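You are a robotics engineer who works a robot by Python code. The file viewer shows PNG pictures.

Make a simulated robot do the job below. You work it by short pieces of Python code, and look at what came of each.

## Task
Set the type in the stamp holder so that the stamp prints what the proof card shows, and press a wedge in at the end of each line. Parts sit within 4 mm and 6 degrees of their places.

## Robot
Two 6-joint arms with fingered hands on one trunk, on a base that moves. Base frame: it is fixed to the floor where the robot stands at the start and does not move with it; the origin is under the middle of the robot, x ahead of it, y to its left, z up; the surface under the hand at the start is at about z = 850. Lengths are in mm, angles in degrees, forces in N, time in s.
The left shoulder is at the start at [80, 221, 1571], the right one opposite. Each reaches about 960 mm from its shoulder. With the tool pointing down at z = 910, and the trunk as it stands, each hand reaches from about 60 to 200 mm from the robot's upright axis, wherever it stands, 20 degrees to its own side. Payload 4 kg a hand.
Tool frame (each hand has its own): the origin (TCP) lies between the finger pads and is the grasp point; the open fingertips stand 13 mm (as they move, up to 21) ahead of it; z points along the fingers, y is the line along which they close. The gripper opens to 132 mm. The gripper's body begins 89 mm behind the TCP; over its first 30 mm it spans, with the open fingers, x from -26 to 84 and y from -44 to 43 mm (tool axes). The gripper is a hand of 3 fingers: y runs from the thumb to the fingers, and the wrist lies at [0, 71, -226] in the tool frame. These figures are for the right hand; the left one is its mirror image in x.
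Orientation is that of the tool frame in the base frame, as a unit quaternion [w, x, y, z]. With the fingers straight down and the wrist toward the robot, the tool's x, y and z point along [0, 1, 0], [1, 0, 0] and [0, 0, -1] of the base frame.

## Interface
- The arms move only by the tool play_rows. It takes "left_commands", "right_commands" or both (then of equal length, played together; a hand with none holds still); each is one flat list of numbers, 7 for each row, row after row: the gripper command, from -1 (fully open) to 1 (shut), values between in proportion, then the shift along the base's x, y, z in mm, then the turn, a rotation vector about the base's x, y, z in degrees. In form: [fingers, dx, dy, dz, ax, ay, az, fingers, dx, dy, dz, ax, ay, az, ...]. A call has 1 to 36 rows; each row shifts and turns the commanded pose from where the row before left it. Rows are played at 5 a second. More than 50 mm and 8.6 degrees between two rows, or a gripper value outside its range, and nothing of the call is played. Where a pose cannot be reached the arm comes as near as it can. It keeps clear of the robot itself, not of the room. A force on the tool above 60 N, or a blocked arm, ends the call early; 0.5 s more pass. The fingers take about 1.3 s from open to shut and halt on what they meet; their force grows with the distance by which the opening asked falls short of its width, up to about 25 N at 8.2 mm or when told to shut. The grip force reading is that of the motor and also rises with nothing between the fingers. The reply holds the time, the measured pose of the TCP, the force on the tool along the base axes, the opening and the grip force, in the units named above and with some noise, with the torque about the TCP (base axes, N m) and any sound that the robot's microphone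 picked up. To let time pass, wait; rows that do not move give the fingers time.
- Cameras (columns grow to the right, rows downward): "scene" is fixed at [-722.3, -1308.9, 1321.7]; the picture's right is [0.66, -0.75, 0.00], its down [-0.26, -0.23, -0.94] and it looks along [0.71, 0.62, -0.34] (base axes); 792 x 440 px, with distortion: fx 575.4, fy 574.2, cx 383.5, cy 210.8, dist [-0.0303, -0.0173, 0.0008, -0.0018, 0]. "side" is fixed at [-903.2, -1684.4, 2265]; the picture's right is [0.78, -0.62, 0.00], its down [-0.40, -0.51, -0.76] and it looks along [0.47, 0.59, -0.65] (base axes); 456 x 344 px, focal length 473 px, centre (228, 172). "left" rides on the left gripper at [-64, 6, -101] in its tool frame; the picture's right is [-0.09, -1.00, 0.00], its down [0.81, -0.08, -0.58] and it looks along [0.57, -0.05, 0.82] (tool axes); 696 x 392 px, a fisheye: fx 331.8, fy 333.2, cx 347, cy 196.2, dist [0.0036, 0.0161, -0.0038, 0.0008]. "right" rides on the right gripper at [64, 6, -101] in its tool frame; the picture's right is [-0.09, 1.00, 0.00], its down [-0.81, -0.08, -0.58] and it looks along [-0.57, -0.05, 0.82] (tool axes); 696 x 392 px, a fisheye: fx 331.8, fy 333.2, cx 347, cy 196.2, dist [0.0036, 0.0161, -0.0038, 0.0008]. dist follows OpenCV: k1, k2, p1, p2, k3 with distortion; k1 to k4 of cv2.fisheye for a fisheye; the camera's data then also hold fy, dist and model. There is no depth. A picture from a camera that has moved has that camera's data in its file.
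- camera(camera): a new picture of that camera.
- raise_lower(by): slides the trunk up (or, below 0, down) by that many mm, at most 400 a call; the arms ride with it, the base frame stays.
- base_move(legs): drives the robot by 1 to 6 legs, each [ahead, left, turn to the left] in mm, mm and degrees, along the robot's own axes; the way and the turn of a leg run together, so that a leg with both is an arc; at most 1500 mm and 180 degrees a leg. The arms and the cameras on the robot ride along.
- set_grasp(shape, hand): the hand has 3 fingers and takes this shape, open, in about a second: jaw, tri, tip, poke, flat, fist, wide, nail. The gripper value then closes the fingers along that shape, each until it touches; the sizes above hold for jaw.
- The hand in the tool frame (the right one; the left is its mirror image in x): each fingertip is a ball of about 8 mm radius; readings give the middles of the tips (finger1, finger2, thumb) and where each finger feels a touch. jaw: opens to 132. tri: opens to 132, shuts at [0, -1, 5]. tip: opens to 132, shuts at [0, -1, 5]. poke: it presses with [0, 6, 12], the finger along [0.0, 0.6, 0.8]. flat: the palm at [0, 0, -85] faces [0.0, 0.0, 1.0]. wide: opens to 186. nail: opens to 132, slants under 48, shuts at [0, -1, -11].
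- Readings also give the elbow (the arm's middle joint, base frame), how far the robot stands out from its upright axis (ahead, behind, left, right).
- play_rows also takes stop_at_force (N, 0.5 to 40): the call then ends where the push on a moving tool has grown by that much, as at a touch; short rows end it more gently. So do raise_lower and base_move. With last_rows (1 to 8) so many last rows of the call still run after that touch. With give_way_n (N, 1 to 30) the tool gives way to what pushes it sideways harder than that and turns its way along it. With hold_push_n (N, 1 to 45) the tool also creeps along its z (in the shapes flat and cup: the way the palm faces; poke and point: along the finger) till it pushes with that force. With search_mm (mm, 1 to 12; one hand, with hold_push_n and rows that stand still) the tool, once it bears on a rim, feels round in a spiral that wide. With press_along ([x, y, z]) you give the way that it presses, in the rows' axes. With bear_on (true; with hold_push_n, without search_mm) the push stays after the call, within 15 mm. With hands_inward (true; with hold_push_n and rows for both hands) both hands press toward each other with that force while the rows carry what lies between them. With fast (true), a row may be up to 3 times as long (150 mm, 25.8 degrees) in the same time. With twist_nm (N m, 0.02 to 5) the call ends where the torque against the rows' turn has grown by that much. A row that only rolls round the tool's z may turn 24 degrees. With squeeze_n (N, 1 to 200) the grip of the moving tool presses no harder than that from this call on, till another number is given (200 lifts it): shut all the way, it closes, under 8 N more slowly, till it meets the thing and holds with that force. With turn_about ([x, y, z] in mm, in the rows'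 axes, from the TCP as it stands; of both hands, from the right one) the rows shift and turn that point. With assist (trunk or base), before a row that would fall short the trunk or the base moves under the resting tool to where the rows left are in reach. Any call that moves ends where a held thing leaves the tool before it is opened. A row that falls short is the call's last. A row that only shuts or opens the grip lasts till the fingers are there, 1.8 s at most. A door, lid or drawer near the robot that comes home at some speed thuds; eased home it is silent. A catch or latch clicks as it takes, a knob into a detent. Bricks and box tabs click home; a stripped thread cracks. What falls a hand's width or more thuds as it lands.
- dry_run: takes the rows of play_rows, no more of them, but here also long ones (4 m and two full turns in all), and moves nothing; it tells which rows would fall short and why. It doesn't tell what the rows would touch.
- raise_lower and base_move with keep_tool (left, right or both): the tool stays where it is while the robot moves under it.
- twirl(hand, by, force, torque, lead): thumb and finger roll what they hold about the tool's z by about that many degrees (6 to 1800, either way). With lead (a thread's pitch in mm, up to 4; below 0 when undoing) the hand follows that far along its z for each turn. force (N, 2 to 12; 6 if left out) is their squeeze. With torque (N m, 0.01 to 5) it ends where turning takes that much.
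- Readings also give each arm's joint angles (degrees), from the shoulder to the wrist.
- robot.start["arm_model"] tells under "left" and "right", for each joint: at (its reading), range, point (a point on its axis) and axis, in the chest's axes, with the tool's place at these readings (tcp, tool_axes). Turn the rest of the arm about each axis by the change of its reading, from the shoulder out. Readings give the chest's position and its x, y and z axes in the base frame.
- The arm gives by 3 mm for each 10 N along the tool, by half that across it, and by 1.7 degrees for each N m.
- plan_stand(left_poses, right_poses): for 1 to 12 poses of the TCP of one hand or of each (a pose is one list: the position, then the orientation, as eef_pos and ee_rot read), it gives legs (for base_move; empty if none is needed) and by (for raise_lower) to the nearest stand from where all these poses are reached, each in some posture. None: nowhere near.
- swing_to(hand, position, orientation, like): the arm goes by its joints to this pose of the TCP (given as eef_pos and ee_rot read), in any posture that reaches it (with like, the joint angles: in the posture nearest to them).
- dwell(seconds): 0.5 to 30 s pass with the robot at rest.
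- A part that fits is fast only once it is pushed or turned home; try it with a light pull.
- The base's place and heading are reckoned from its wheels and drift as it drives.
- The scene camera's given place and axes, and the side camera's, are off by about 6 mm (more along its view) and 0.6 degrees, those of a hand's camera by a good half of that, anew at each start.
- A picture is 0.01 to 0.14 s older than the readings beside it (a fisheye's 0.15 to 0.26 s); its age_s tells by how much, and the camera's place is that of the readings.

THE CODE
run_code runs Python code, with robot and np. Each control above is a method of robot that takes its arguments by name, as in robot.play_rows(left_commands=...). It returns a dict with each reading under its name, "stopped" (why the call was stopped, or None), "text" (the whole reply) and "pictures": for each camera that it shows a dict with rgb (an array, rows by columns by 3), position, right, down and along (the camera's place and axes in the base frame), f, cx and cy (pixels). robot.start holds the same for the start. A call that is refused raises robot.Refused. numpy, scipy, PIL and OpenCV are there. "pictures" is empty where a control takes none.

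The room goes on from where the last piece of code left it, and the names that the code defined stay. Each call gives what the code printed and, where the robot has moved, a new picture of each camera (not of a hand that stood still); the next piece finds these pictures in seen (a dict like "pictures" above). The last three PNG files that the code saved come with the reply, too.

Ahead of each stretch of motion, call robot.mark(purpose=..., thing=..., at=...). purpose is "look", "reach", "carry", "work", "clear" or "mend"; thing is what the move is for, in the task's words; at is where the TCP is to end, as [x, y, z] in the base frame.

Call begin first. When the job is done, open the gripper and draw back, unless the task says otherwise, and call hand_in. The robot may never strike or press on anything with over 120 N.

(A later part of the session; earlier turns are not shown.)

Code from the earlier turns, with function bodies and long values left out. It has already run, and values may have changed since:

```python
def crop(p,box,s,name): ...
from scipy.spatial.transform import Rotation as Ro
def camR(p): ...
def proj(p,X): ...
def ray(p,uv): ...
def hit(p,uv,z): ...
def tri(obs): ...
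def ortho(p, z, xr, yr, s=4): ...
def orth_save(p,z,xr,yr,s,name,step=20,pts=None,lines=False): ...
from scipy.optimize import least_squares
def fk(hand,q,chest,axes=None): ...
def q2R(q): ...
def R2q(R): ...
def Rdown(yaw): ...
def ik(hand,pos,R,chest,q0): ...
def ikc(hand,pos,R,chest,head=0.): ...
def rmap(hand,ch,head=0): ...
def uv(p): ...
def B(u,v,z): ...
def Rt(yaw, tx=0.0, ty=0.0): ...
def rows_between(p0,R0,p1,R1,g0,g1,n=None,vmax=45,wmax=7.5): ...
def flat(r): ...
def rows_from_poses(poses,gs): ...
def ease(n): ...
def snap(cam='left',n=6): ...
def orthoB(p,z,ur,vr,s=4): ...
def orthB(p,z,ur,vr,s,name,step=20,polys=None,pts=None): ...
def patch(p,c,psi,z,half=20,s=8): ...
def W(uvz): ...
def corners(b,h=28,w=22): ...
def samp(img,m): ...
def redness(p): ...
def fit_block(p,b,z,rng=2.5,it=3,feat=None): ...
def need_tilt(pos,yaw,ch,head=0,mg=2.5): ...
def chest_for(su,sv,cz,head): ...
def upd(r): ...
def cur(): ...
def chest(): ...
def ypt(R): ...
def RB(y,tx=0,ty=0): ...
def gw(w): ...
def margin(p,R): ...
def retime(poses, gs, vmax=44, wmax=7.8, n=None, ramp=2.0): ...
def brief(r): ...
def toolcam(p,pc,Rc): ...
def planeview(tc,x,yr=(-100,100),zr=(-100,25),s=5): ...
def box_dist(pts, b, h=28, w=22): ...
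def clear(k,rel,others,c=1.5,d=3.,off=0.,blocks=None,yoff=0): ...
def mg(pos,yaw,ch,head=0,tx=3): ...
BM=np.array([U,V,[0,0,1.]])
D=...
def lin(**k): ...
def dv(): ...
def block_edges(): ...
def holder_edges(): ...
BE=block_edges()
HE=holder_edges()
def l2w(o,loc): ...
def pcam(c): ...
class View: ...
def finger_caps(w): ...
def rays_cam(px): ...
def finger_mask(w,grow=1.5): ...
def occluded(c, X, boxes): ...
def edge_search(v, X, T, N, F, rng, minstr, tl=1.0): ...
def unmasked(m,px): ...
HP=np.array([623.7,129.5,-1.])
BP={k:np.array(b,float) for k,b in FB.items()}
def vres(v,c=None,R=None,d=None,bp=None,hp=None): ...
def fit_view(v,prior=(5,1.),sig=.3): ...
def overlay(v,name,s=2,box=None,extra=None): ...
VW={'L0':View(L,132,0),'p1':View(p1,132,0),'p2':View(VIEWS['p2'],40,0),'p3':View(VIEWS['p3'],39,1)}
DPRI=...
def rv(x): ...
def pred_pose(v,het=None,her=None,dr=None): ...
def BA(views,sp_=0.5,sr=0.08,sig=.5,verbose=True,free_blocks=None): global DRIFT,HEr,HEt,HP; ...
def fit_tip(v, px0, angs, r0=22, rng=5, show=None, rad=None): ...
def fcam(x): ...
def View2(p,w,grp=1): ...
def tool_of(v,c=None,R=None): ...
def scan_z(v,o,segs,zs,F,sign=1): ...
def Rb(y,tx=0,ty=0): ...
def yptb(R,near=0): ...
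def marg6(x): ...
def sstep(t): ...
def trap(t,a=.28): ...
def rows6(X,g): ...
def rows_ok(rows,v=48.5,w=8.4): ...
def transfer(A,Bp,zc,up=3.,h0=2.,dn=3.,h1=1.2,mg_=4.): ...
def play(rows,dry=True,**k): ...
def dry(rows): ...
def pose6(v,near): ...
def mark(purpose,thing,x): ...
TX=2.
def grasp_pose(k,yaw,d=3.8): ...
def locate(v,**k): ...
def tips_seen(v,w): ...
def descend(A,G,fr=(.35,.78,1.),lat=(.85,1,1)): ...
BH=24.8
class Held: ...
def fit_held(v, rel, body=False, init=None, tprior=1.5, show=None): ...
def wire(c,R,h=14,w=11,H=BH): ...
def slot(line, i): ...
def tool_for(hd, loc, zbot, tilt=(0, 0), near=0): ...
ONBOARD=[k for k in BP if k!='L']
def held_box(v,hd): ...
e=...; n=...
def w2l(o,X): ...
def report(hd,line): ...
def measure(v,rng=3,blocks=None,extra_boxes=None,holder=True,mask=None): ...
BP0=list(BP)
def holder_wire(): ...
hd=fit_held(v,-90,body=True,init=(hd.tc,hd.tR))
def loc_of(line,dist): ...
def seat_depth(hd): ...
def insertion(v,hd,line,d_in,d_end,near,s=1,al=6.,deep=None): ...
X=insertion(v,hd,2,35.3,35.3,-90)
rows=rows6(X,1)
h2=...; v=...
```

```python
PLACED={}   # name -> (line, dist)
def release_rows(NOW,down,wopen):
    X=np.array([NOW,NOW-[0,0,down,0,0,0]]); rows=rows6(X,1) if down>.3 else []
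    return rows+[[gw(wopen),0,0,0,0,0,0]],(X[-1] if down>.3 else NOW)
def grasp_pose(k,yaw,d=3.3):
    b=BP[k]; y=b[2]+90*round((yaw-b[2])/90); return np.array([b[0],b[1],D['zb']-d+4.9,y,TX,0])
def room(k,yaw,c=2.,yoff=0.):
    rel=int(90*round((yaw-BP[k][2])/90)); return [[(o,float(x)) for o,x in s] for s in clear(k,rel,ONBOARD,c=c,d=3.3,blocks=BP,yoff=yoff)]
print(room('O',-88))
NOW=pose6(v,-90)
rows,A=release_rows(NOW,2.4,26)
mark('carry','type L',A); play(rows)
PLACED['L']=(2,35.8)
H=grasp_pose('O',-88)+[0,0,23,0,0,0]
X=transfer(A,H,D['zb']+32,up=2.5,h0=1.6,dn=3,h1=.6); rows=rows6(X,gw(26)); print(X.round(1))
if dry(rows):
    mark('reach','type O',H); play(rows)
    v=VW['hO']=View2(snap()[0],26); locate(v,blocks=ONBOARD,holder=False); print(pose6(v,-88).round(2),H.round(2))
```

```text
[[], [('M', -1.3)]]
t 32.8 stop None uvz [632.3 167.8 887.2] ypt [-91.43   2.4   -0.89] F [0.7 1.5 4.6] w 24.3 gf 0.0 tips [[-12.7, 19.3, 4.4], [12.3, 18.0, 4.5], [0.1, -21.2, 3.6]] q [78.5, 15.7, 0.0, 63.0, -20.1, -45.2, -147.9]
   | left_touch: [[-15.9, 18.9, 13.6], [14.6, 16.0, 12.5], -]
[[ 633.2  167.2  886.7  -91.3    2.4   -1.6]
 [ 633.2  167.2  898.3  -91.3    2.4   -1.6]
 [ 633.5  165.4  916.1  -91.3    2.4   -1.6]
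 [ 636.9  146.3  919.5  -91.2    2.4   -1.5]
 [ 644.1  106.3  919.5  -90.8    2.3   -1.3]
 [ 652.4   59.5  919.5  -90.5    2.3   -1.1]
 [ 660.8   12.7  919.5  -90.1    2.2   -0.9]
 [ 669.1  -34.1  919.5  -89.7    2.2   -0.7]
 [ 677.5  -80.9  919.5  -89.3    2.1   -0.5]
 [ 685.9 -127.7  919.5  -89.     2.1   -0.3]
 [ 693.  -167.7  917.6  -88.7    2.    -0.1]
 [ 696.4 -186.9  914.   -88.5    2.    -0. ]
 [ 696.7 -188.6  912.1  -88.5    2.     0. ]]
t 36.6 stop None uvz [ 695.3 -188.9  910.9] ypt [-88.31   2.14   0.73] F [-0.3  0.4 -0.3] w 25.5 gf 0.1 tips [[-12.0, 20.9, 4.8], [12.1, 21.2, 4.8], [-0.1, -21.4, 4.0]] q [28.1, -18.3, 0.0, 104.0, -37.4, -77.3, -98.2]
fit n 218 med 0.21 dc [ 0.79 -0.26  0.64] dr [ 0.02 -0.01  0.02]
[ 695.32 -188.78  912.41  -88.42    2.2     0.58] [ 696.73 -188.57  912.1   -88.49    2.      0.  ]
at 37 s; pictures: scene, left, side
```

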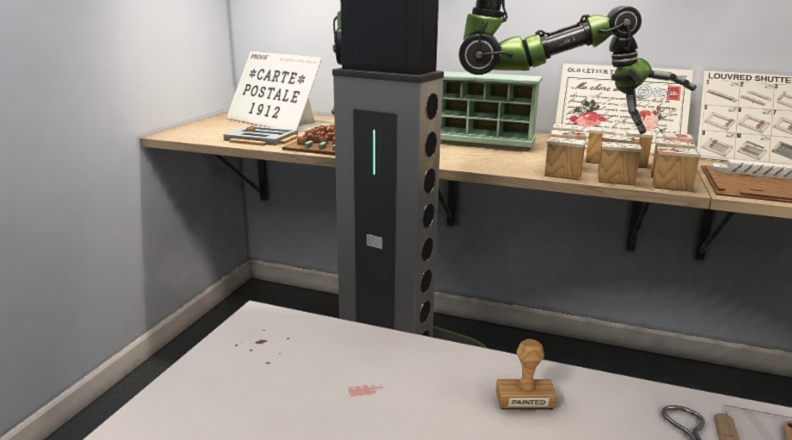

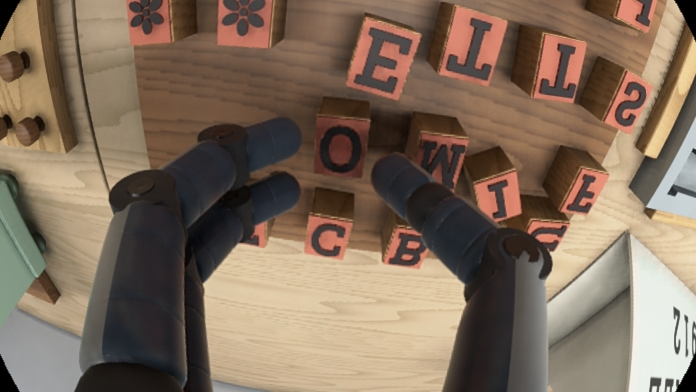

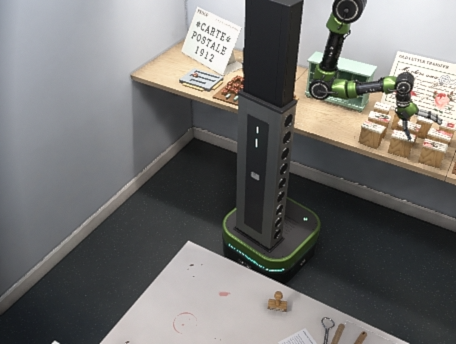

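```python
TIPB=14.6
def seat_depth(hd): return min(D['dep']-.2,BH-(TIPB-hd.tc[2]))
def grasp_pose(k,yaw,dz=2.0):
    b=BP[k]; y=b[2]+90*round((yaw-b[2])/90); return np.array([b[0],b[1],D['zb']+dz,y,TX,0])
def placed_boxes():
    return [([*l2w(HP,[*loc_of(l,d_),0])[:2],HP[2]],(15.,12.),D['zt']-2,D['zt']+13.5) for k,(l,d_) in PLACED.items()]
def refit_block(v,k):
    # update one block from the present view
    m=[a for a in v.meas if a[0]==k]
    if not m or len(m[0][1])<10: print('few points on',k); return
    _,A,px,n=m[0]; d=dv(); b0=BP[k].copy()
    s=least_squares(lambda x: np.r_[((v.pr(l2w(b0+x,A@d))-px)*n).sum(1)/.4,x/[.5,.5,.8]],np.zeros(3),loss='soft_l1'); BP[k]=b0+s.x; print('refit',k,s.x.round(2),len(A))
def pick(k,yaw,label,yoff=0.,xoff=0.,wopen=None,dz=2.0):
    global hd,v,REL
    v=VW['h'+k]; refit_block(v,k); NOW=pose6(v,yaw); G=grasp_pose(k,yaw,dz); REL=int(90*round((yaw-BP[k][2])/90))
    w0=22 if REL%180 else 28; wopen=wopen or w0+4
    G[:3]+=Rb(*G[3:])@[xoff,yoff,0]
    rows=rows6(descend(NOW,G),gw(wopen))+[[gw(wopen),0,0,0,0,0,0]]
    mark('reach',label,G); r=play(rows+[[1,0,0,0,0,0,0]],squeeze_n=8)
    ONBOARD.remove(k)
    v=VW['g'+k]=View2(snap()[0],w0-1); locate(v,blocks=ONBOARD,holder=False); print('tool',pose6(v,yaw).round(2),'aim',G.round(2))
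    hd=fit_held(v,REL)
    t=r.get('left_touch'); ok=abs(r['left_grip_width']-w0+1.8)<2.5 and r['left_grasp_force']>5 and t is not None and all(isinstance(a,(list,np.ndarray)) for a in t) and -2.5<hd.tc[2]<4 and hd.n>40
    print('grip ok' if ok else 'GRIP DOUBTFUL'); return ok
def look_hover(k,line,near):
    global hd,v
    v=VW['i'+k]=View2(snap()[0],(22 if REL%180 else 28)-1)
    for rng in (9,5,3,2): n=measure(v,rng,blocks=[],extra_boxes=[held_box(v,hd)]+placed_boxes()); e=fit_view(v)
    cp,Rp=pred_pose(v); print('holder fit',n,round(e,2),'dc',(v.c-cp).round(2),'tool',pose6(v,near).round(2))
    hd=fit_held(v,REL,body=True,init=(hd.tc,hd.tR)); report(hd,line)
    overlay(v,'a.png',3,box=(150,10,560,300),extra=wire(hd.c,hd.R))
def carry(k,label,line,dist,yaw0,yaw1,hz=6.,zc=42):
    NOW=pose6(v,yaw0); H=tool_for(hd,loc_of(line,dist),D['zt']+hz,near=yaw1)
    X=transfer(NOW,H,D['zb']+zc,up=3,h0=2.3,dn=3.2,h1=1.3); rows=rows6(X,1); print(len(rows),'rows, max lean',X[:,4].max().round(1))
    if not dry(rows): print(X.round(1)); return False
    mark('carry',label,H); r=play(rows)
    if r['stopped']: return False
    look_hover(k,line,yaw1); return True
if pick('O',-88,'type O',yoff=.6): carry('O','type O',2,124.5,-88,-90)
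```

```text
refit O [-0.04  0.04  0.38] 12
t 38.7 stop None uvz [ 697.6 -189.2  887.5] ypt [-88.43   1.89   0.08] F [0.1 0.9 0. ] w 19.3 gf 8.4 tips [[-12.0, 17.1, 4.7], [12.3, 16.0, 5.7], [0.7, -16.8, 3.5]] q [27.4, -16.9, 0.0, 98.8, -38.4, -75.3, -95.5]
   | left_touch: [[-12.5, 11.6, 5.1], [12.4, 11.8, 5.2], [0.3, -10.7, 3.8]]
fit n 195 med 0.22 dc [-1.21 -1.15 -0.57] dr [-0.12  0.08 -0.05]
tool [ 697.58 -189.49  888.18  -88.39    1.84   -0.07] aim [ 696.71 -189.13  889.52  -88.1     2.      0.  ]
held: top [ 697.38 -190.12  886.21] rot xyz [ 1.19 -1.16  1.17] in tool [-0.22  0.56  1.99] n 56 med 0.2
grip ok
12 rows, max lean 3.0
t 42.0 stop None uvz [630.9  81.9 904. ] ypt [-90.61   3.11  -0.81] F [ 0.1 -0.4 -0.5] w 19.4 gf 8.2 tips [[-12.0, 17.1, 4.7], [12.3, 16.0, 5.7], [0.7, -16.8, 3.5]] q [73.8, 2.0, 0.0, 83.7, -21.0, -54.2, -144.9]
   | left_touch: [[-11.2, 11.7, 5.2], [12.7, 11.7, 5.4], [0.0, -10.9, 3.6]]
holder fit 186 0.07 dc [ 0.12  0.17 -0.4 ] tool [630.37  80.95 905.06 -90.6    2.96  -0.92]
held: top [629.85  80.54 904.06] rot xyz [-0.31  0.02 -0.8 ] in tool [-0.49  0.36  1.04] n 86 med 0.08
bottom: across -0.23 from left end 122.51 above rim 5.35 rot [-0.31  0.02  0.59]
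at 42 s; pictures: scene, left, side, a.png
```

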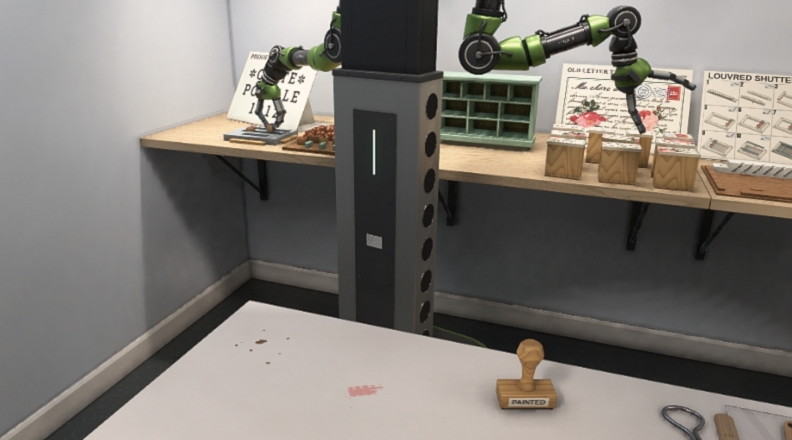

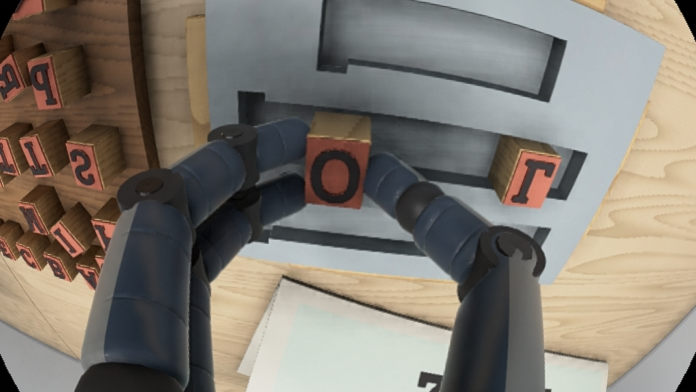

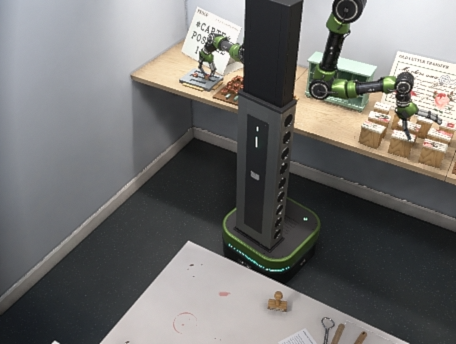

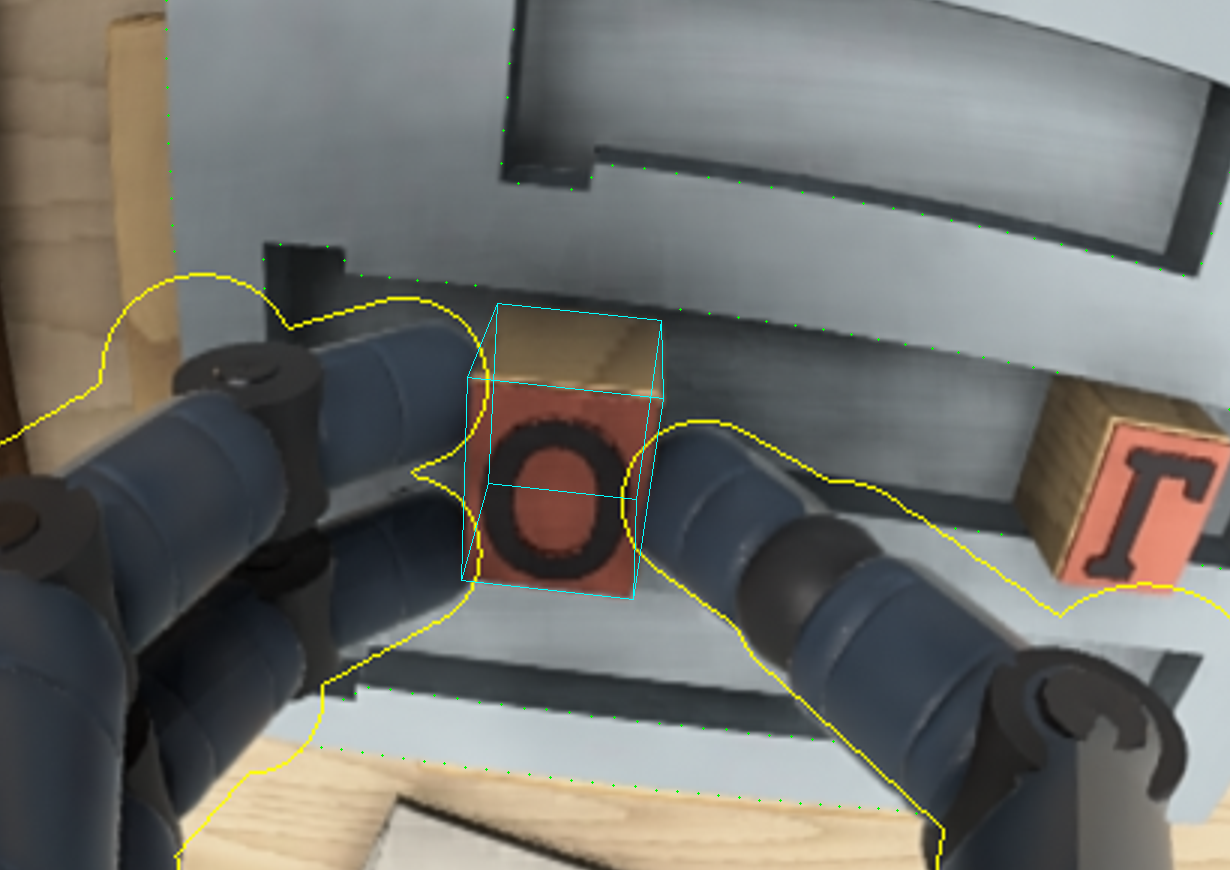

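```python
def seat(k,label,line,d_in,d_end,near,s=1,al=6.,force=8):
    global v,h2
    X=insertion(v,hd,line,d_in,d_end,near,s=s,al=al); rows=rows6(X,1)
    if not dry(rows): print(X.round(1)); return False
    mark('carry',label,X[-1]); r=play(rows,stop_at_force=force)
    v=VW['s'+k]=View2(snap()[0],(22 if REL%180 else 28)-1)
    for rng in (9,5,3,2): n=measure(v,rng,blocks=[],extra_boxes=[held_box(v,hd)]+placed_boxes()); e=fit_view(v)
    print('holder fit',n,round(e,2),'tool',pose6(v,near).round(2),'aim',X[-1].round(2))
    h2=fit_held(v,REL,init=(hd.tc,hd.tR),tprior=.7); report(h2,line)
    overlay(v,'b.png',3,box=(150,10,560,300),extra=wire(h2.c,h2.R)[:1])
    tp,tR=tool_of(v); bot=w2l(HP,tp+tR@hd.tc-(tR@hd.tR)[:,2]*BH); slip=np.linalg.norm(h2.tc-hd.tc)
    ok=(not r['stopped']) and D['zt']-bot[2]>7.5 and slip<2.5
    PLACED[k]=(line,(D['l7'] if line<3 else D['l4'])/2-w2l(HP,h2.c)[1]); print('seated' if ok else 'NOT SEATED','depth',round(D['zt']-bot[2],1),'slip',round(slip,1),PLACED[k])
    return ok
seat('O','type O',2,123.6,123.6,-90)
```

```text
t 44.4 stop None uvz [630.8  77.8 888.4] ypt [-91.31   2.76  -0.84] F [ 0.5 -0.2 -0.4] w 19.6 gf 8.1 tips [[-12.0, 17.1, 4.7], [12.3, 16.0, 5.7], [0.7, -16.8, 3.5]] q [73.6, 2.0, 0.0, 80.9, -21.6, -51.2, -144.1]
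   | left_touch: [[-11.8, 11.7, 4.8], [11.3, 10.7, 4.0], [0.4, -10.8, 3.7]]
holder fit 184 0.09 tool [630.7   77.8  889.37 -91.33   2.82  -1.03] aim [630.57  79.71 888.48 -91.19   2.65  -0.9 ]
held: top [630.3   77.42 888.46] rot xyz [-0.19 -0.52 -1.38] in tool [-0.38  0.34  0.94] n 56 med 0.13
bottom: across 0.51 from left end 125.57 above rim -10.24 rot [-0.19 -0.52  0.02]
seated depth 10.3 slip 0.2 (2, np.float64(125.4859557023801))
at 44 s; pictures: scene, left, side, b.png
```

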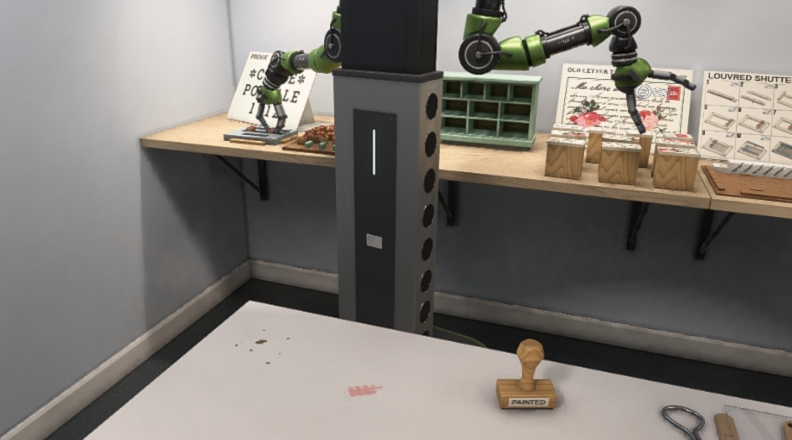

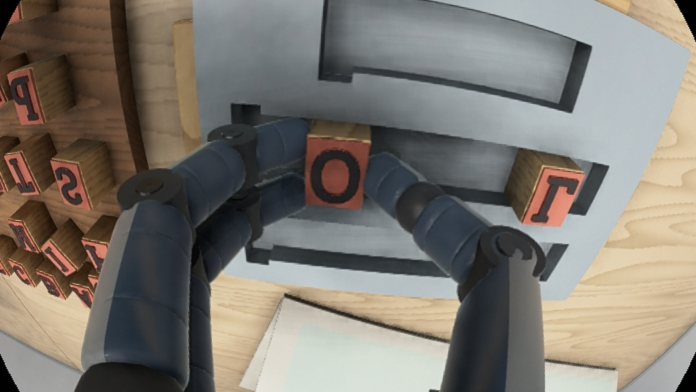

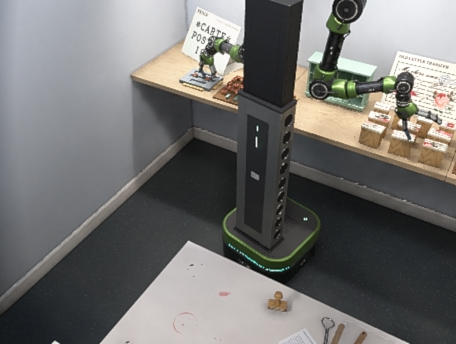

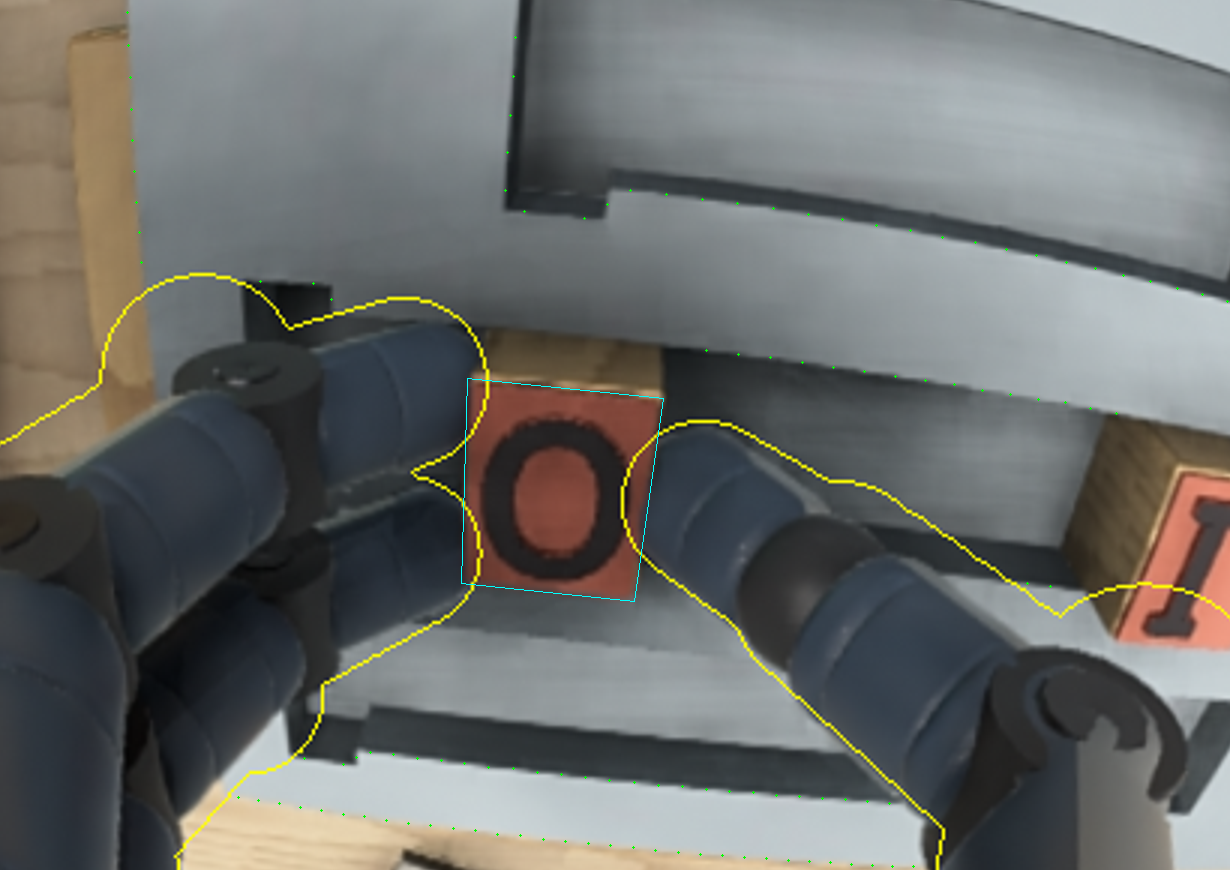

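```python
def release_and_go(label,yaw0,k,yaw,klabel,w_rel=None,zc=32,down=None):
    global v
    NOW=pose6(v,yaw0); w0=22 if REL%180 else 28; w_rel=w_rel or w0+4
    if down is None: down=float(np.clip(NOW[2]-(D['zt']+TIPB+.6),0,max(0,h2.c[2]-(D['zt']+BH-D['dep'])-.3)))
    if down<1.2: down=0
    rows,A=release_rows(NOW,down,w_rel)
    rel=int(90*round((yaw-BP[k][2])/90)); wn=(22 if rel%180 else 28)+4
    H=grasp_pose(k,yaw)+[0,0,23,0,0,0]
    X=transfer(A,H,D['zb']+zc,up=2.5,h0=1.7,dn=3,h1=.6); g=np.full(len(X)-1,gw(wn)); g[:3]=gw(w_rel); r2=rows6(X,g); print(len(r2),'rows, max lean',X[:,4].max().round(1),'room',room(k,yaw))
    if not dry(r2): print(X.round(1)); return False
    mark('clear',label,A); r=play(rows)
    if r['stopped']: return False
    mark('reach',klabel,H); r=play(r2)
    if r['stopped']: return False
    v=VW['h'+k]=View2(snap()[0],wn); locate(v,blocks=ONBOARD,holder=False); print('tool',pose6(v,yaw).round(2),'aim',H.round(2)); return True
def pick(k,yaw,label,yoff=0.,xoff=0.,wopen=None,dz=3.0):
    global hd,v,REL
    v=VW['h'+k]; refit_block(v,k); NOW=pose6(v,yaw); G=grasp_pose(k,yaw,dz); REL=int(90*round((yaw-BP[k][2])/90))
    w0=22 if REL%180 else 28; wopen=wopen or w0+4
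    G[:3]+=Rb(*G[3:])@[xoff,yoff,0]
    rows=rows6(descend(NOW,G),gw(wopen))+[[gw(wopen),0,0,0,0,0,0]]
    mark('reach',label,G); r=play(rows+[[1,0,0,0,0,0,0]],squeeze_n=8)
    ONBOARD.remove(k)
    v=VW['g'+k]=View2(snap()[0],w0-1); locate(v,blocks=ONBOARD,holder=False); print('tool',pose6(v,yaw).round(2),'aim',G.round(2))
    tp,tR=tool_of(v); R0=rv([0,0,pose6(v,yaw)[3]-REL]); c0=np.array([tp[0],tp[1],D['zb']])
    hd=fit_held(v,REL,init=(tR.T@(c0-tp),tR.T@R0),tprior=.25)
    t=r.get('left_touch'); ok=abs(r['left_grip_width']-w0+1.8)<2.8 and r['left_grasp_force']>5 and t is not None and len(t)==3 and all(isinstance(a,(list,np.ndarray)) for a in t) and -2.5<hd.tc[2]<3.6 and hd.n>40
    print('grip ok' if ok else 'GRIP DOUBTFUL'); return ok
release_and_go('type O',-90,'A2',-124,'type A')
```

```text
11 rows, max lean 2.8 room [[('9', 0.9)], [('4', 0.5)]]
DRY: left hand would fall short: row 8, 9, 10 (row 8: the arm would meet the robot's body; short by 39.0 mm and 4.0 degrees; no clear posture reaches the last pose from here; it does with the base 100.0 mm ahead and 0.0 to the left; it does with the tool turned by [15.0, -3.0, 0.0] degrees about the base axes; with assist the robot looks for a place from which the rows are in reach)
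[[ 630.7   77.8  889.4  -91.3    2.8   -1. ]
 [ 630.7   77.8  900.   -91.3    2.8   -1. ]
 [ 630.6   76.9  916.4  -91.4    2.8   -1. ]
 [ 628.7   59.9  919.5  -93.3    2.8   -1. ]
 [ 624.5   22.   919.5  -97.4    2.7   -0.8]
 [ 619.3  -24.5  919.5 -102.4    2.5   -0.7]
 [ 614.2  -70.9  919.5 -107.4    2.4   -0.5]
 [ 609.  -117.4  919.5 -112.5    2.3   -0.4]
 [ 603.9 -163.9  919.5 -117.5    2.2   -0.2]
 [ 599.4 -203.6  917.7 -121.8    2.1   -0.1]
 [ 597.3 -222.6  914.3 -123.9    2.    -0. ]
 [ 597.1 -224.3  912.5 -124.     2.     0. ]]
at 44 s; pictures: scene, side
```

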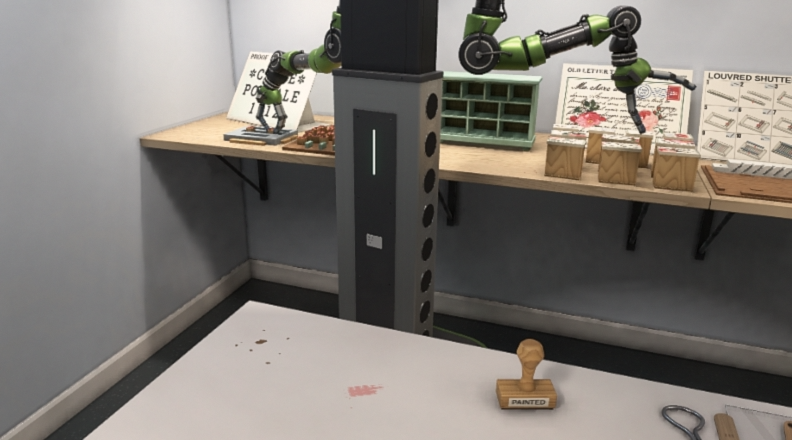

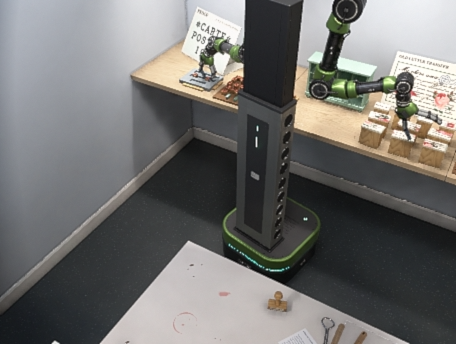

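```python
import re
NOW=pose6(v,-90); c_,h_=chest(); sh=BM@(c_+Ro.from_euler('z',h_,degrees=True).apply([73.8,220.8,0])); print(sh)
def pose_at(az,r_,z=889,rel=-120):
    y=az+rel; R=Rb(y,2); w=sh+[r_*np.cos(np.radians(az)),r_*np.sin(np.radians(az)),0]; p=w-R@[0,70.7,-225.6]; return np.array([p[0],p[1],z,y,2,0])
for az in (80,65,50,35,20,5,-10):
    X=[NOW]+[pose_at(a,330) for a in np.linspace(85,az,7)]; rs=np.arange(300,20,-10); X+=[pose_at(az,x) for x in rs]
    t=robot.dry_run(left_commands=flat(rows6(np.array(X),1)))['text'].split('\n')[0]
    m=re.search(r'\(row (\d+): ([^;]*)',t)
    if m:
        i=int(m.group(1)); x=X[i]; q=ikc('left',BM.T@x[:3],BM.T@Rb(*x[3:]),c_,h_)[0][0]; print(az,'first fail r',rs[i-8] if i>=8 else 'path',m.group(2),q.round())
    else: print(az,t)
```

```text
[ 441.83047887 -318.03710346 1570.2       ]
80 every row is in reach
65 every row is in reach
50 first fail r 130 the arm would meet the robot's body [  62.  -36.    0.  110.  -39.  -59. -104.]
35 first fail r 200 the arm would meet the robot's body [  47.  -26.    0.  105.  -37.  -63. -108.]
20 first fail r 200 the arm would meet the robot's body [  32.  -26.    0.  105.  -37.  -63. -108.]
5 first fail r 170 the arm would meet the robot's body [  17.  -30.    0.  108.  -38.  -62. -106.]
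-10 every row is in reach
at 44 s; pictures: scene, side
```

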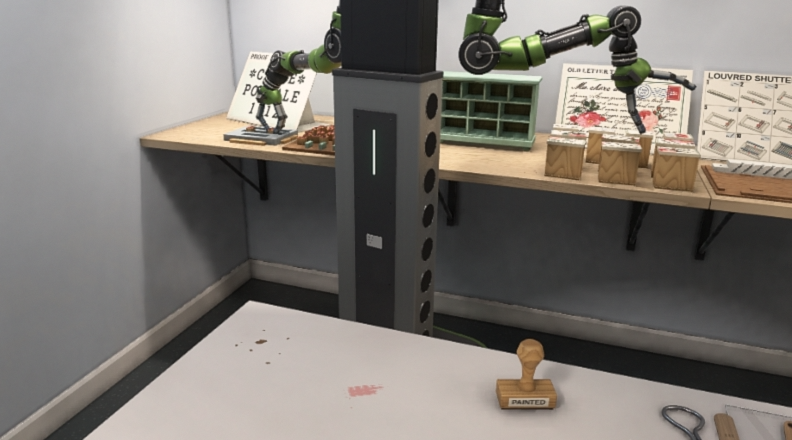

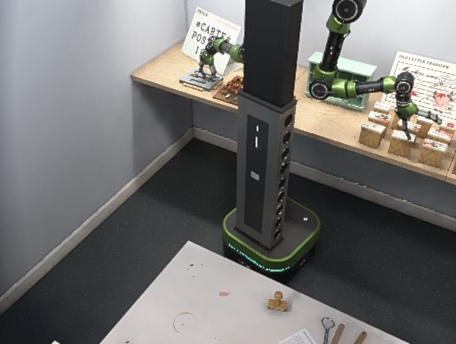

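```python
def elbow_room(q):
    e=-377*np.sin(np.radians(q[1]+6)); x,y=73.8-e*np.cos(np.radians(q[0])),220.8-e*np.sin(np.radians(q[0]))
    return np.hypot(max(x+90,0),max(y-95,0))-84
def info(x,dz=0):
    c,h=chest(); o=ikc('left',BM.T@x[:3],BM.T@Rb(*x[3:]),c+[0,0,dz],h)
    return (int(o[0][1]),int(elbow_room(o[0][0]))) if o else None
PLAN=[('*b',-88,1,145,-90),('*a',-92,1,11.5,-90),('A2',-34,2,58,180),('1b',121,3,35,90),('2',180,3,12,180),('E1',177,2,12,180),('T2',177,2,78,180),('E2',171,1,33,180),('T1',187,1,55,180),('P',180,2,146,0),('9',1,3,56,0),('R',-73,1,77,180),('S',175,2,100,180),('A1',182,1,99,180),('C',175,1,122,180),('1a',176,3,78,180)]
ob=list(ONBOARD)
for k,y,l,d_,y2 in PLAN:
    G=grasp_pose(k,y); p=l2w(HP,[*loc_of(l,d_),D['zt']+15]); Pp=np.r_[p,y2+HP[2],2,0]; up=np.array([0,0,1,0,0,0.])
    rel=int(90*round((y-BP[k][2])/90)); cl=[[(o,float(x)) for o,x in s] for s in clear(k,rel,ob,c=2,d=3.3,blocks=BP)]; ob.remove(k)
    print(k.ljust(3),*[(info(G,dz),info(G+23*up,dz),'|',info(Pp,dz),info(Pp+28*up,dz)) for dz in (0,15)],cl)
```

```text
*b  ((28, 32), (25, 30), '|', (38, 173), (35, 167)) ((30, 34), (27, 31), '|', (39, 176), (36, 170)) [[], [('*a', -1.1)]]
*a  ((38, 9), (35, 5), '|', (29, 286), (28, 276)) ((40, 13), (37, 8), '|', (24, 295), (30, 281)) [[], []]
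A2  ((9, 10), (6, 5), '|', (20, 245), (20, 237)) ((12, 14), (8, 8), '|', (20, 251), (20, 241)) [[], []]
1b  ((19, 139), (16, 135), '|', (8, 311), (1, 295)) ((21, 143), (18, 138), '|', (8, 325), (4, 302)) [[], []]
2   ((29, 50), (29, 49), '|', (14, 241), (14, 233)) ((29, 51), (29, 50), '|', (14, 246), (14, 236)) [[], []]
E1  ((23, 47), (21, 43), '|', (18, 295), (18, 282)) ((24, 51), (22, 46), '|', (14, 306), (18, 288)) [[], []]
T2  ((43, 36), (39, 33), '|', (20, 226), (20, 220)) ((43, 39), (42, 35), '|', (20, 231), (20, 223)) [[], [('M', 1.3)]]
E2  ((42, 19), (38, 15), '|', (24, 294), (24, 282)) ((42, 23), (41, 18), '|', (18, 303), (24, 288)) [[], []]
T1  ((39, 56), (39, 53), '|', (25, 270), (25, 260)) ((39, 59), (39, 55), '|', (25, 277), (25, 265)) [[('R', 0.6)], []]
P   ((26, 77), (26, 75), '|', (14, 230), (9, 223)) ((26, 79), (26, 76), '|', (16, 235), (12, 227)) [[('7', -0.1)], [('S', -0.7)]]
9   ((-2, 14), (-6, 9), '|', (20, 252), (15, 244)) ((0, 17), (-4, 12), '|', (23, 258), (18, 248)) [[], []]
R   ((43, 24), (39, 20), '|', (26, 248), (26, 240)) ((44, 28), (42, 23), '|', (26, 254), (26, 244)) [[], []]
S   ((33, 96), (33, 92), '|', (21, 207), (21, 201)) ((33, 98), (33, 94), '|', (21, 211), (21, 204)) [[], [('F', 1.3)]]
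A1  ((40, 111), (38, 107), '|', (27, 228), (27, 221)) ((42, 115), (39, 110), '|', (27, 233), (27, 225)) [[('U', -0.2)], []]
C   ((35, 66), (33, 61), '|', (28, 208), (28, 202)) ((36, 69), (34, 64), '|', (28, 212), (28, 205)) [[], []]
1a  ((15, 40), (14, 36), '|', (15, 182), (15, 177)) ((16, 44), (15, 38), '|', (15, 186), (15, 180)) [[], []]
at 44 s; pictures: none, as the robot has not moved
```

```python
NOW=pose6(v,-90)
def probe(k,y,tx):
    G=grasp_pose(k,y); G[4]=tx; up=np.array([0,0,1,0,0,0.])
    X=[NOW,NOW+30*up,np.array([680,-100,920,-80,2,0]),np.array([680,-250,920,-70,5,0]),np.r_[G[:2]+[30,0],920,(y-70)/2,tx+5,0],G+23*up+[0,0,0,0,4,0],G+12*up+[0,0,0,0,2,0],G]
    print(k,tx,info(G),info(X[-3]),robot.dry_run(left_commands=flat(rows6(np.array(X),1)))['text'].split('\n')[0][:260])
for tx in (3,5,7): probe('9',1,tx)
probe('A2',-34,2)
```

```text
9 3 (-1, 10) (0, -8) left hand would fall short: row 5, 6, 7 (row 5: the arm would meet the robot's body; short by 26.0 mm and 31.0 degrees; the last pose is in reach with the trunk moved by -750.0 mm; with assist the robot looks for a place from which the rows are in reach)
9 5 (0, 3) (1, -15) left hand would fall short: row 4, 5, 6, 7 (row 4: the arm would meet the robot's body; short by 7.0 mm and 4.0 degrees; the last pose is in reach with the trunk moved by -750.0 mm; with assist the robot looks for a place from which the rows are in reach)
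9 7 (2, -3) (3, -22) left hand would fall short: row 4, 5, 6, 7 (row 4: the arm would meet the robot's body; short by 17.0 mm and 9.0 degrees; the last pose is in reach with the trunk moved by -750.0 mm; with assist the robot looks for a place from which the rows are in reach)
A2 2 (9, 10) (10, -6) left hand would fall short: row 5 (row 5: the arm would meet the robot's body; short by 18.0 mm and 10.0 degrees; another posture of the arm reaches the last pose; with assist the robot looks for a place from which the rows are in reach)
at 44 s; pictures: scene, side
```

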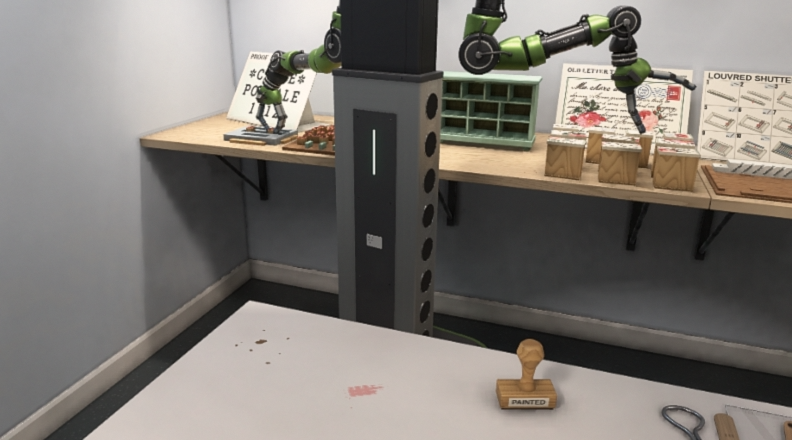

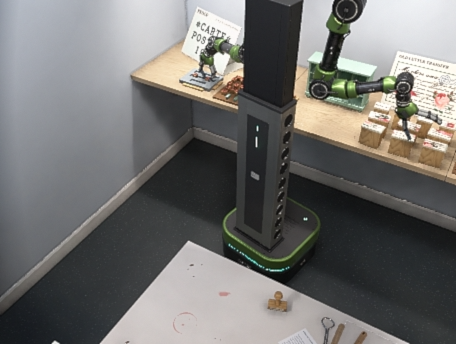

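```python
def feas(x):
    c,h=chest(); o=ikc('left',BM.T@x[:3],BM.T@Rb(*x[3:]),c,h)
    return (o[0][1],elbow_room(o[0][0]),o[0][0]) if o else (-99,-99,None)
def geom_path(A,Bp,zc,mg_=4.,er=4.5,N=40):
    s=np.linspace(0,1,N+1); best=None
    zz=np.full(N+1,zc); 
    for amp,pk in [(0,.5)]+[(a,p) for a in (20,40,60,80,110,140) for p in (.5,.3,.7,.15,.85)]:
        if best is not None and amp>best[2]: break
        X=A+(Bp-A)*s[:,None]; X[:,2]=zz
        w=np.where(s<pk,np.sin(np.pi/2*s/pk),np.sin(np.pi/2*(1-s)/(1-pk))); X[:,0]+=amp*w
        need=np.zeros(N+1); bad=False
        for i in range(1,N):
            while True:
                m,e,q=feas(X[i]+[0,0,0,0,need[i],0])
                if q is None or need[i]>40: bad=True; break
                if q[5]>-115+mg_: break
                need[i]+=2
            if bad: break
        if bad: continue
        if need.max()>0:
            env=np.max([need[j]*np.where(s<s[j],np.sin(np.pi/2*np.clip(1-(s[j]-s)/min(s[j],.3),0,1))**1.5,np.sin(np.pi/2*np.clip(1-(s-s[j])/min(1-s[j],.3),0,1))**1.5) for j in range(1,N) if need[j]>0],0)
            X[:,4]+=np.maximum(env,need)
        F=[feas(x) for x in X]; e0=min(er,F[0][1]-.5,F[-1][1]-.5)
        if min(f[1] for f in F)<e0 or min(f[0] for f in F[1:-1])<1.5: continue
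        cst=np.r_[0,np.cumsum([max(np.linalg.norm(X[i+1,:2]-X[i,:2])/46,np.degrees(Ro.from_matrix(Rb(*X[i+1,3:])@Rb(*X[i,3:]).T).magnitude())/8.1,1e-6) for i in range(N)])]
        if best is None or cst[-1]<best[1][-1]: best=(X,cst,amp)
    return best
def transfer(A,Bp,zc,up=3.,h0=2.,dn=3.,h1=1.2):
    A=np.array(A,float); Bp=np.array(Bp,float); Xg,cst,amp=geom_path(A,Bp,zc)
    for n in range(int(np.ceil(max(h0+h1+2,up+dn-1,3,cst[-1]+h0+h1))),90):
        t=np.arange(n+1.); h=trap((t-h0)/(n-h0-h1),min(.4,2.2/(n-h0-h1)))*cst[-1]
        X=np.stack([np.interp(h,cst,Xg[:,j]) for j in range(6)],1)
        X[:,2]=A[2]+(zc-A[2])*sstep(t/up)+(Bp[2]-zc)*sstep((t-(n-dn))/dn)
        if rows_ok(rows6(X,0)): return X
print(info(grasp_pose('9',-88)),info(grasp_pose('9',-88)+[0,0,40,0,0,0]),room('9',-88))
release_and_go('type O',-90,'*b',-88,'type flower')
```

```text
(30, 24) (26, 23) [[], []]
12 rows, max lean 2.8 room [[], [('*a', -1.1)]]
DRY: left hand would fall short: row 9, 10, 11 (row 9: the arm would meet the robot's body; short by 5.0 mm and 0.0 degrees; another posture of the arm reaches the last pose; with assist the robot looks for a place from which the rows are in reach)
[[ 630.7   77.8  889.4  -91.3    2.8   -1. ]
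 [ 630.7   77.8  900.   -91.3    2.8   -1. ]
 [ 630.9   76.9  916.4  -91.3    2.8   -1. ]
 [ 634.5   60.1  919.5  -91.2    2.8   -1. ]
 [ 642.1   22.3  919.5  -90.8    2.7   -0.9]
 [ 649.9  -24.3  919.5  -90.3    2.6   -0.7]
 [ 655.1  -71.2  919.5  -89.9    2.5   -0.6]
 [ 656.9 -118.4  919.5  -89.4    2.4   -0.5]
 [ 655.3 -165.6  919.5  -89.     2.3   -0.3]
 [ 650.8 -212.6  919.5  -88.5    2.1   -0.2]
 [ 645.5 -252.6  917.7  -88.1    2.    -0.1]
 [ 642.7 -271.7  914.3  -88.     2.    -0. ]
 [ 642.5 -273.4  912.5  -87.9    2.     0. ]]
at 44 s; pictures: scene, side
```

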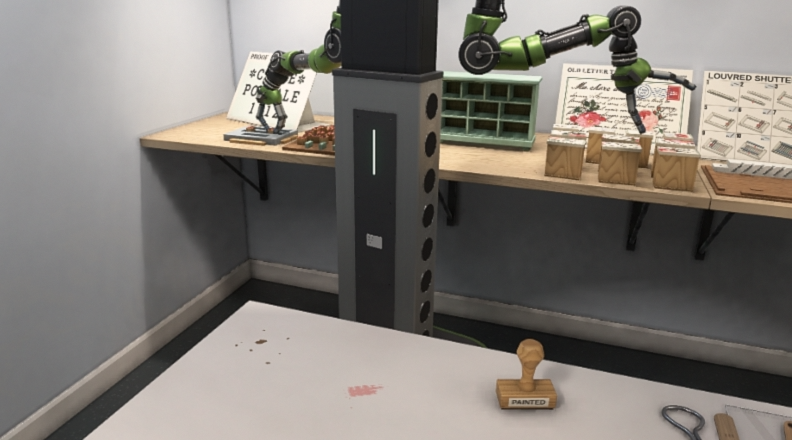

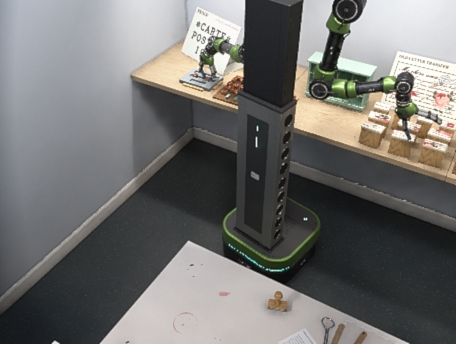

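```python
for x in ([650.8,-212.6,919.5,-88.5,2.1,0],[645.5,-252.6,917.7,-88.1,2,0],[642.5,-273.4,912.5,-87.9,2,0]): m,e,q=feas(np.array(x)); print(round(e,1),q.round(1))
NOW=pose6(v,-90); BND=[]
for z in (890,928):
  for az in (60,52,45,35,25,15,8,2,-4,-10,-16):
    X=[NOW]+[pose_at(a,330,z,-90) for a in np.linspace(85,az,7)]; rs=np.r_[np.arange(280,150,-6),np.arange(150,80,-12)]; X+=[pose_at(az,x,z,-90) for x in rs]
    t=robot.dry_run(left_commands=flat(rows6(np.array(X),1)))['text'].split('\n')[0]
    m=re.search(r'\(row (\d+): ([^;]*)',t)
    if m:
        i=int(m.group(1)); mm,e,q=feas(X[i]); BND.append((z,az,rs[i-8],q)); print(z,az,'first fail r',rs[i-8] if i>=8 else 'path',m.group(2)[:30],q[:4].round(1),round(e,1))
    else: print(z,az,t)
```

```text
8.1 [ 23.8 -25.    0.  109.9 -38.2 -79.8 -94.8]
19.0 [ 12.9 -26.3   0.  110.4 -38.3 -86.1 -85.4]
30.4 [  7.1 -26.4   0.  109.6 -37.9 -89.1 -80.1]
890 60 every row is in reach
890 52 first fail r 90 the arm would meet the robot's [ 64.2 -41.9   0.  112.6] -16.4
890 45 first fail r 172 the arm would meet the robot's [ 57.2 -30.2   0.  107.9] -3.9
890 35 first fail r 202 the arm would meet the robot's [ 47.2 -25.8   0.  105.4] -0.7
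890 25 first fail r 196 the arm would meet the robot's [ 37.2 -26.7   0.  105.9] -10.8
890 15 first fail r 202 the arm would meet the robot's [ 27.2 -25.8   0.  105.4] -0.1
890 8 first fail r 202 the arm would meet the robot's [ 20.2 -25.8   0.  105.4] 8.6
890 2 first fail r 126 the arm would meet the robot's [ 14.2 -36.8   0.  110.9] -5.6
890 -4 every row is in reach
890 -10 every row is in reach
890 -16 every row is in reach
928 60 every row is in reach
928 52 first fail r 126 the arm would meet the robot's [ 64.2 -38.8   0.  118.4] -9.0
928 45 first fail r 184 the arm would meet the robot's [ 57.2 -29.9   0.  114.3] -3.1
928 35 first fail r 208 the arm would meet the robot's [ 47.2 -26.3   0.  112.2] -3.3
928 25 first fail r 208 the arm would meet the robot's [ 37.2 -26.3   0.  112.2] -8.2
928 15 first fail r 208 the arm would meet the robot's [ 27.2 -26.3   0.  112.2] -2.6
928 8 first fail r 214 the arm would meet the robot's [ 20.2 -25.4   0.  111.6] 10.8
928 2 first fail r 138 the arm would meet the robot's [ 14.2 -36.9   0.  117.6] -5.8
928 -4 every row is in reach
928 -10 every row is in reach
928 -16 every row is in reach
at 44 s; pictures: scene, side
```

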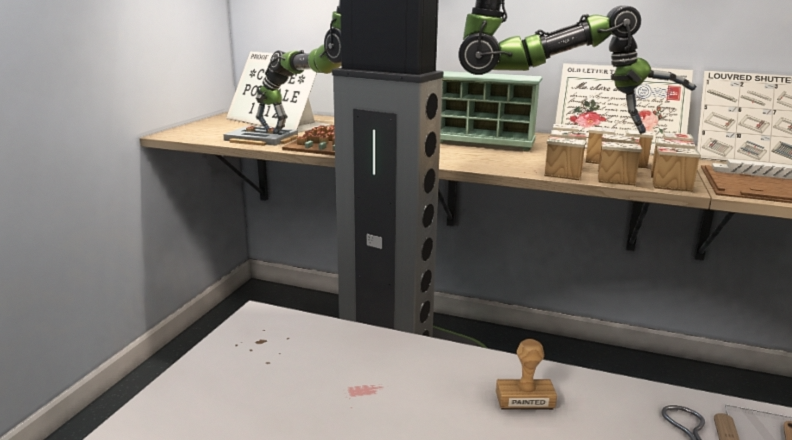

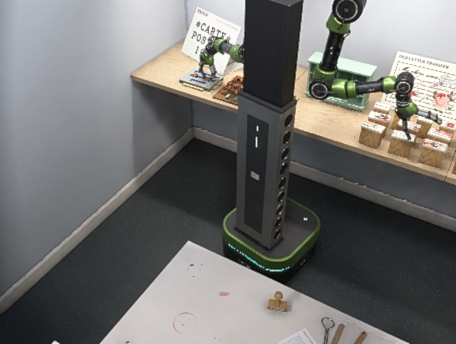

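```python
_tab=np.array([(9,-60),(12,-42),(14.2,-35.5),(16,-28),(18.5,-24.6),(27,-24.9),(37,-25.4),(47,-25.0),(57,-28.8),(64,-37.3),(69,-60)])
def _exy(q1,q2): e=-377*np.sin(np.radians(q2+6)); return np.stack([-e*np.cos(np.radians(q1)),-e*np.sin(np.radians(q1))],-1)
_q=np.linspace(9,69,241); _b=_exy(_q,np.interp(_q,*_tab.T))
def elbow_room(q):
    d_=np.linalg.norm(_b-_exy(q[0],q[1]),axis=1).min(); return -d_ if 9<q[0]<69 and q[1]<np.interp(q[0],*_tab.T) else d_
for k,y in [('*b',-88),('*a',-92),('9',-88),('A2',-34),('E2',171),('R',-73),('T2',177),('2',180)]:
    for tx,ty in ((2,0),(0,0),(1,2),(1,-2)):
        G=grasp_pose(k,y); G[4:]=tx,ty; print(k,(tx,ty),info(G),info(G+[0,0,23,0,0,0]),info(G+[0,0,40,0,0,0]),end='   ')
    print()
NOW=pose6(v,-90)
for k,y,tx,ty in [('*b',-88,2,0),('9',-88,2,0),('*a',-92,1,-2),('A2',-34,1,0)]:
    G=grasp_pose(k,y); G[4:]=tx,ty; X=transfer(NOW,G+[0,0,23,0,0,0],D['zb']+32,up=2.5,h0=1.7,dn=3,h1=.6); X=np.vstack([X,G,G+[0,0,38,0,0,0]]); print(k,len(X),X[:,0].max().round(),dry(rows6(X,1)))
```

```text
*b (2, 0) (28, 23) (25, 22) (23, 22)   *b (0, 0) (27, 28) (24, 27) (22, 27)   *b (1, 2) (29, 25) (26, 25) (24, 25)   *b (1, -2) (26, 25) (23, 25) (21, 24)   
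*a (2, 0) (38, -3) (35, -5) (33, -6)   *a (0, 0) (37, 1) (34, -1) (32, -1)   *a (1, 2) (38, -4) (36, -5) (33, -6)   *a (1, -2) (35, 1) (33, 0) (31, -1)   
9 (2, 0) (30, 26) (28, 26) (26, 27)   9 (0, 0) (28, 35) (26, 35) (24, 36)   9 (1, 2) (31, 33) (28, 33) (26, 33)   9 (1, -2) (28, 29) (25, 29) (23, 30)   
A2 (2, 0) (9, 6) (6, 1) (4, -1)   A2 (0, 0) (8, 11) (4, 6) (2, 3)   A2 (1, 2) (9, 3) (6, -1) (4, -4)   A2 (1, -2) (8, 15) (4, 9) (2, 6)   
E2 (2, 0) (42, 19) (38, 16) (35, 14)   E2 (0, 0) (41, 20) (38, 16) (35, 14)   E2 (1, 2) (42, 25) (39, 22) (35, 20)   E2 (1, -2) (40, 14) (37, 10) (34, 8)   
R (2, 0) (43, 21) (39, 17) (36, 15)   R (0, 0) (43, 17) (39, 13) (36, 11)   R (1, 2) (42, 15) (38, 12) (35, 10)   R (1, -2) (44, 24) (40, 19) (37, 17)   
T2 (2, 0) (43, 36) (39, 33) (36, 32)   T2 (0, 0) (41, 37) (39, 34) (36, 32)   T2 (1, 2) (41, 41) (40, 38) (36, 37)   T2 (1, -2) (42, 31) (38, 28) (35, 26)   
2 (2, 0) (29, 51) (29, 51) (29, 51)   2 (0, 0) (27, 57) (27, 57) (27, 57)   2 (1, 2) (27, 56) (27, 56) (27, 56)   2 (1, -2) (29, 52) (29, 51) (29, 51)   
*b 16 678.0 True
9 16 679.0 True
*a 15 681.0 True
A2 15 631.0 True
at 44 s; pictures: scene, side
```

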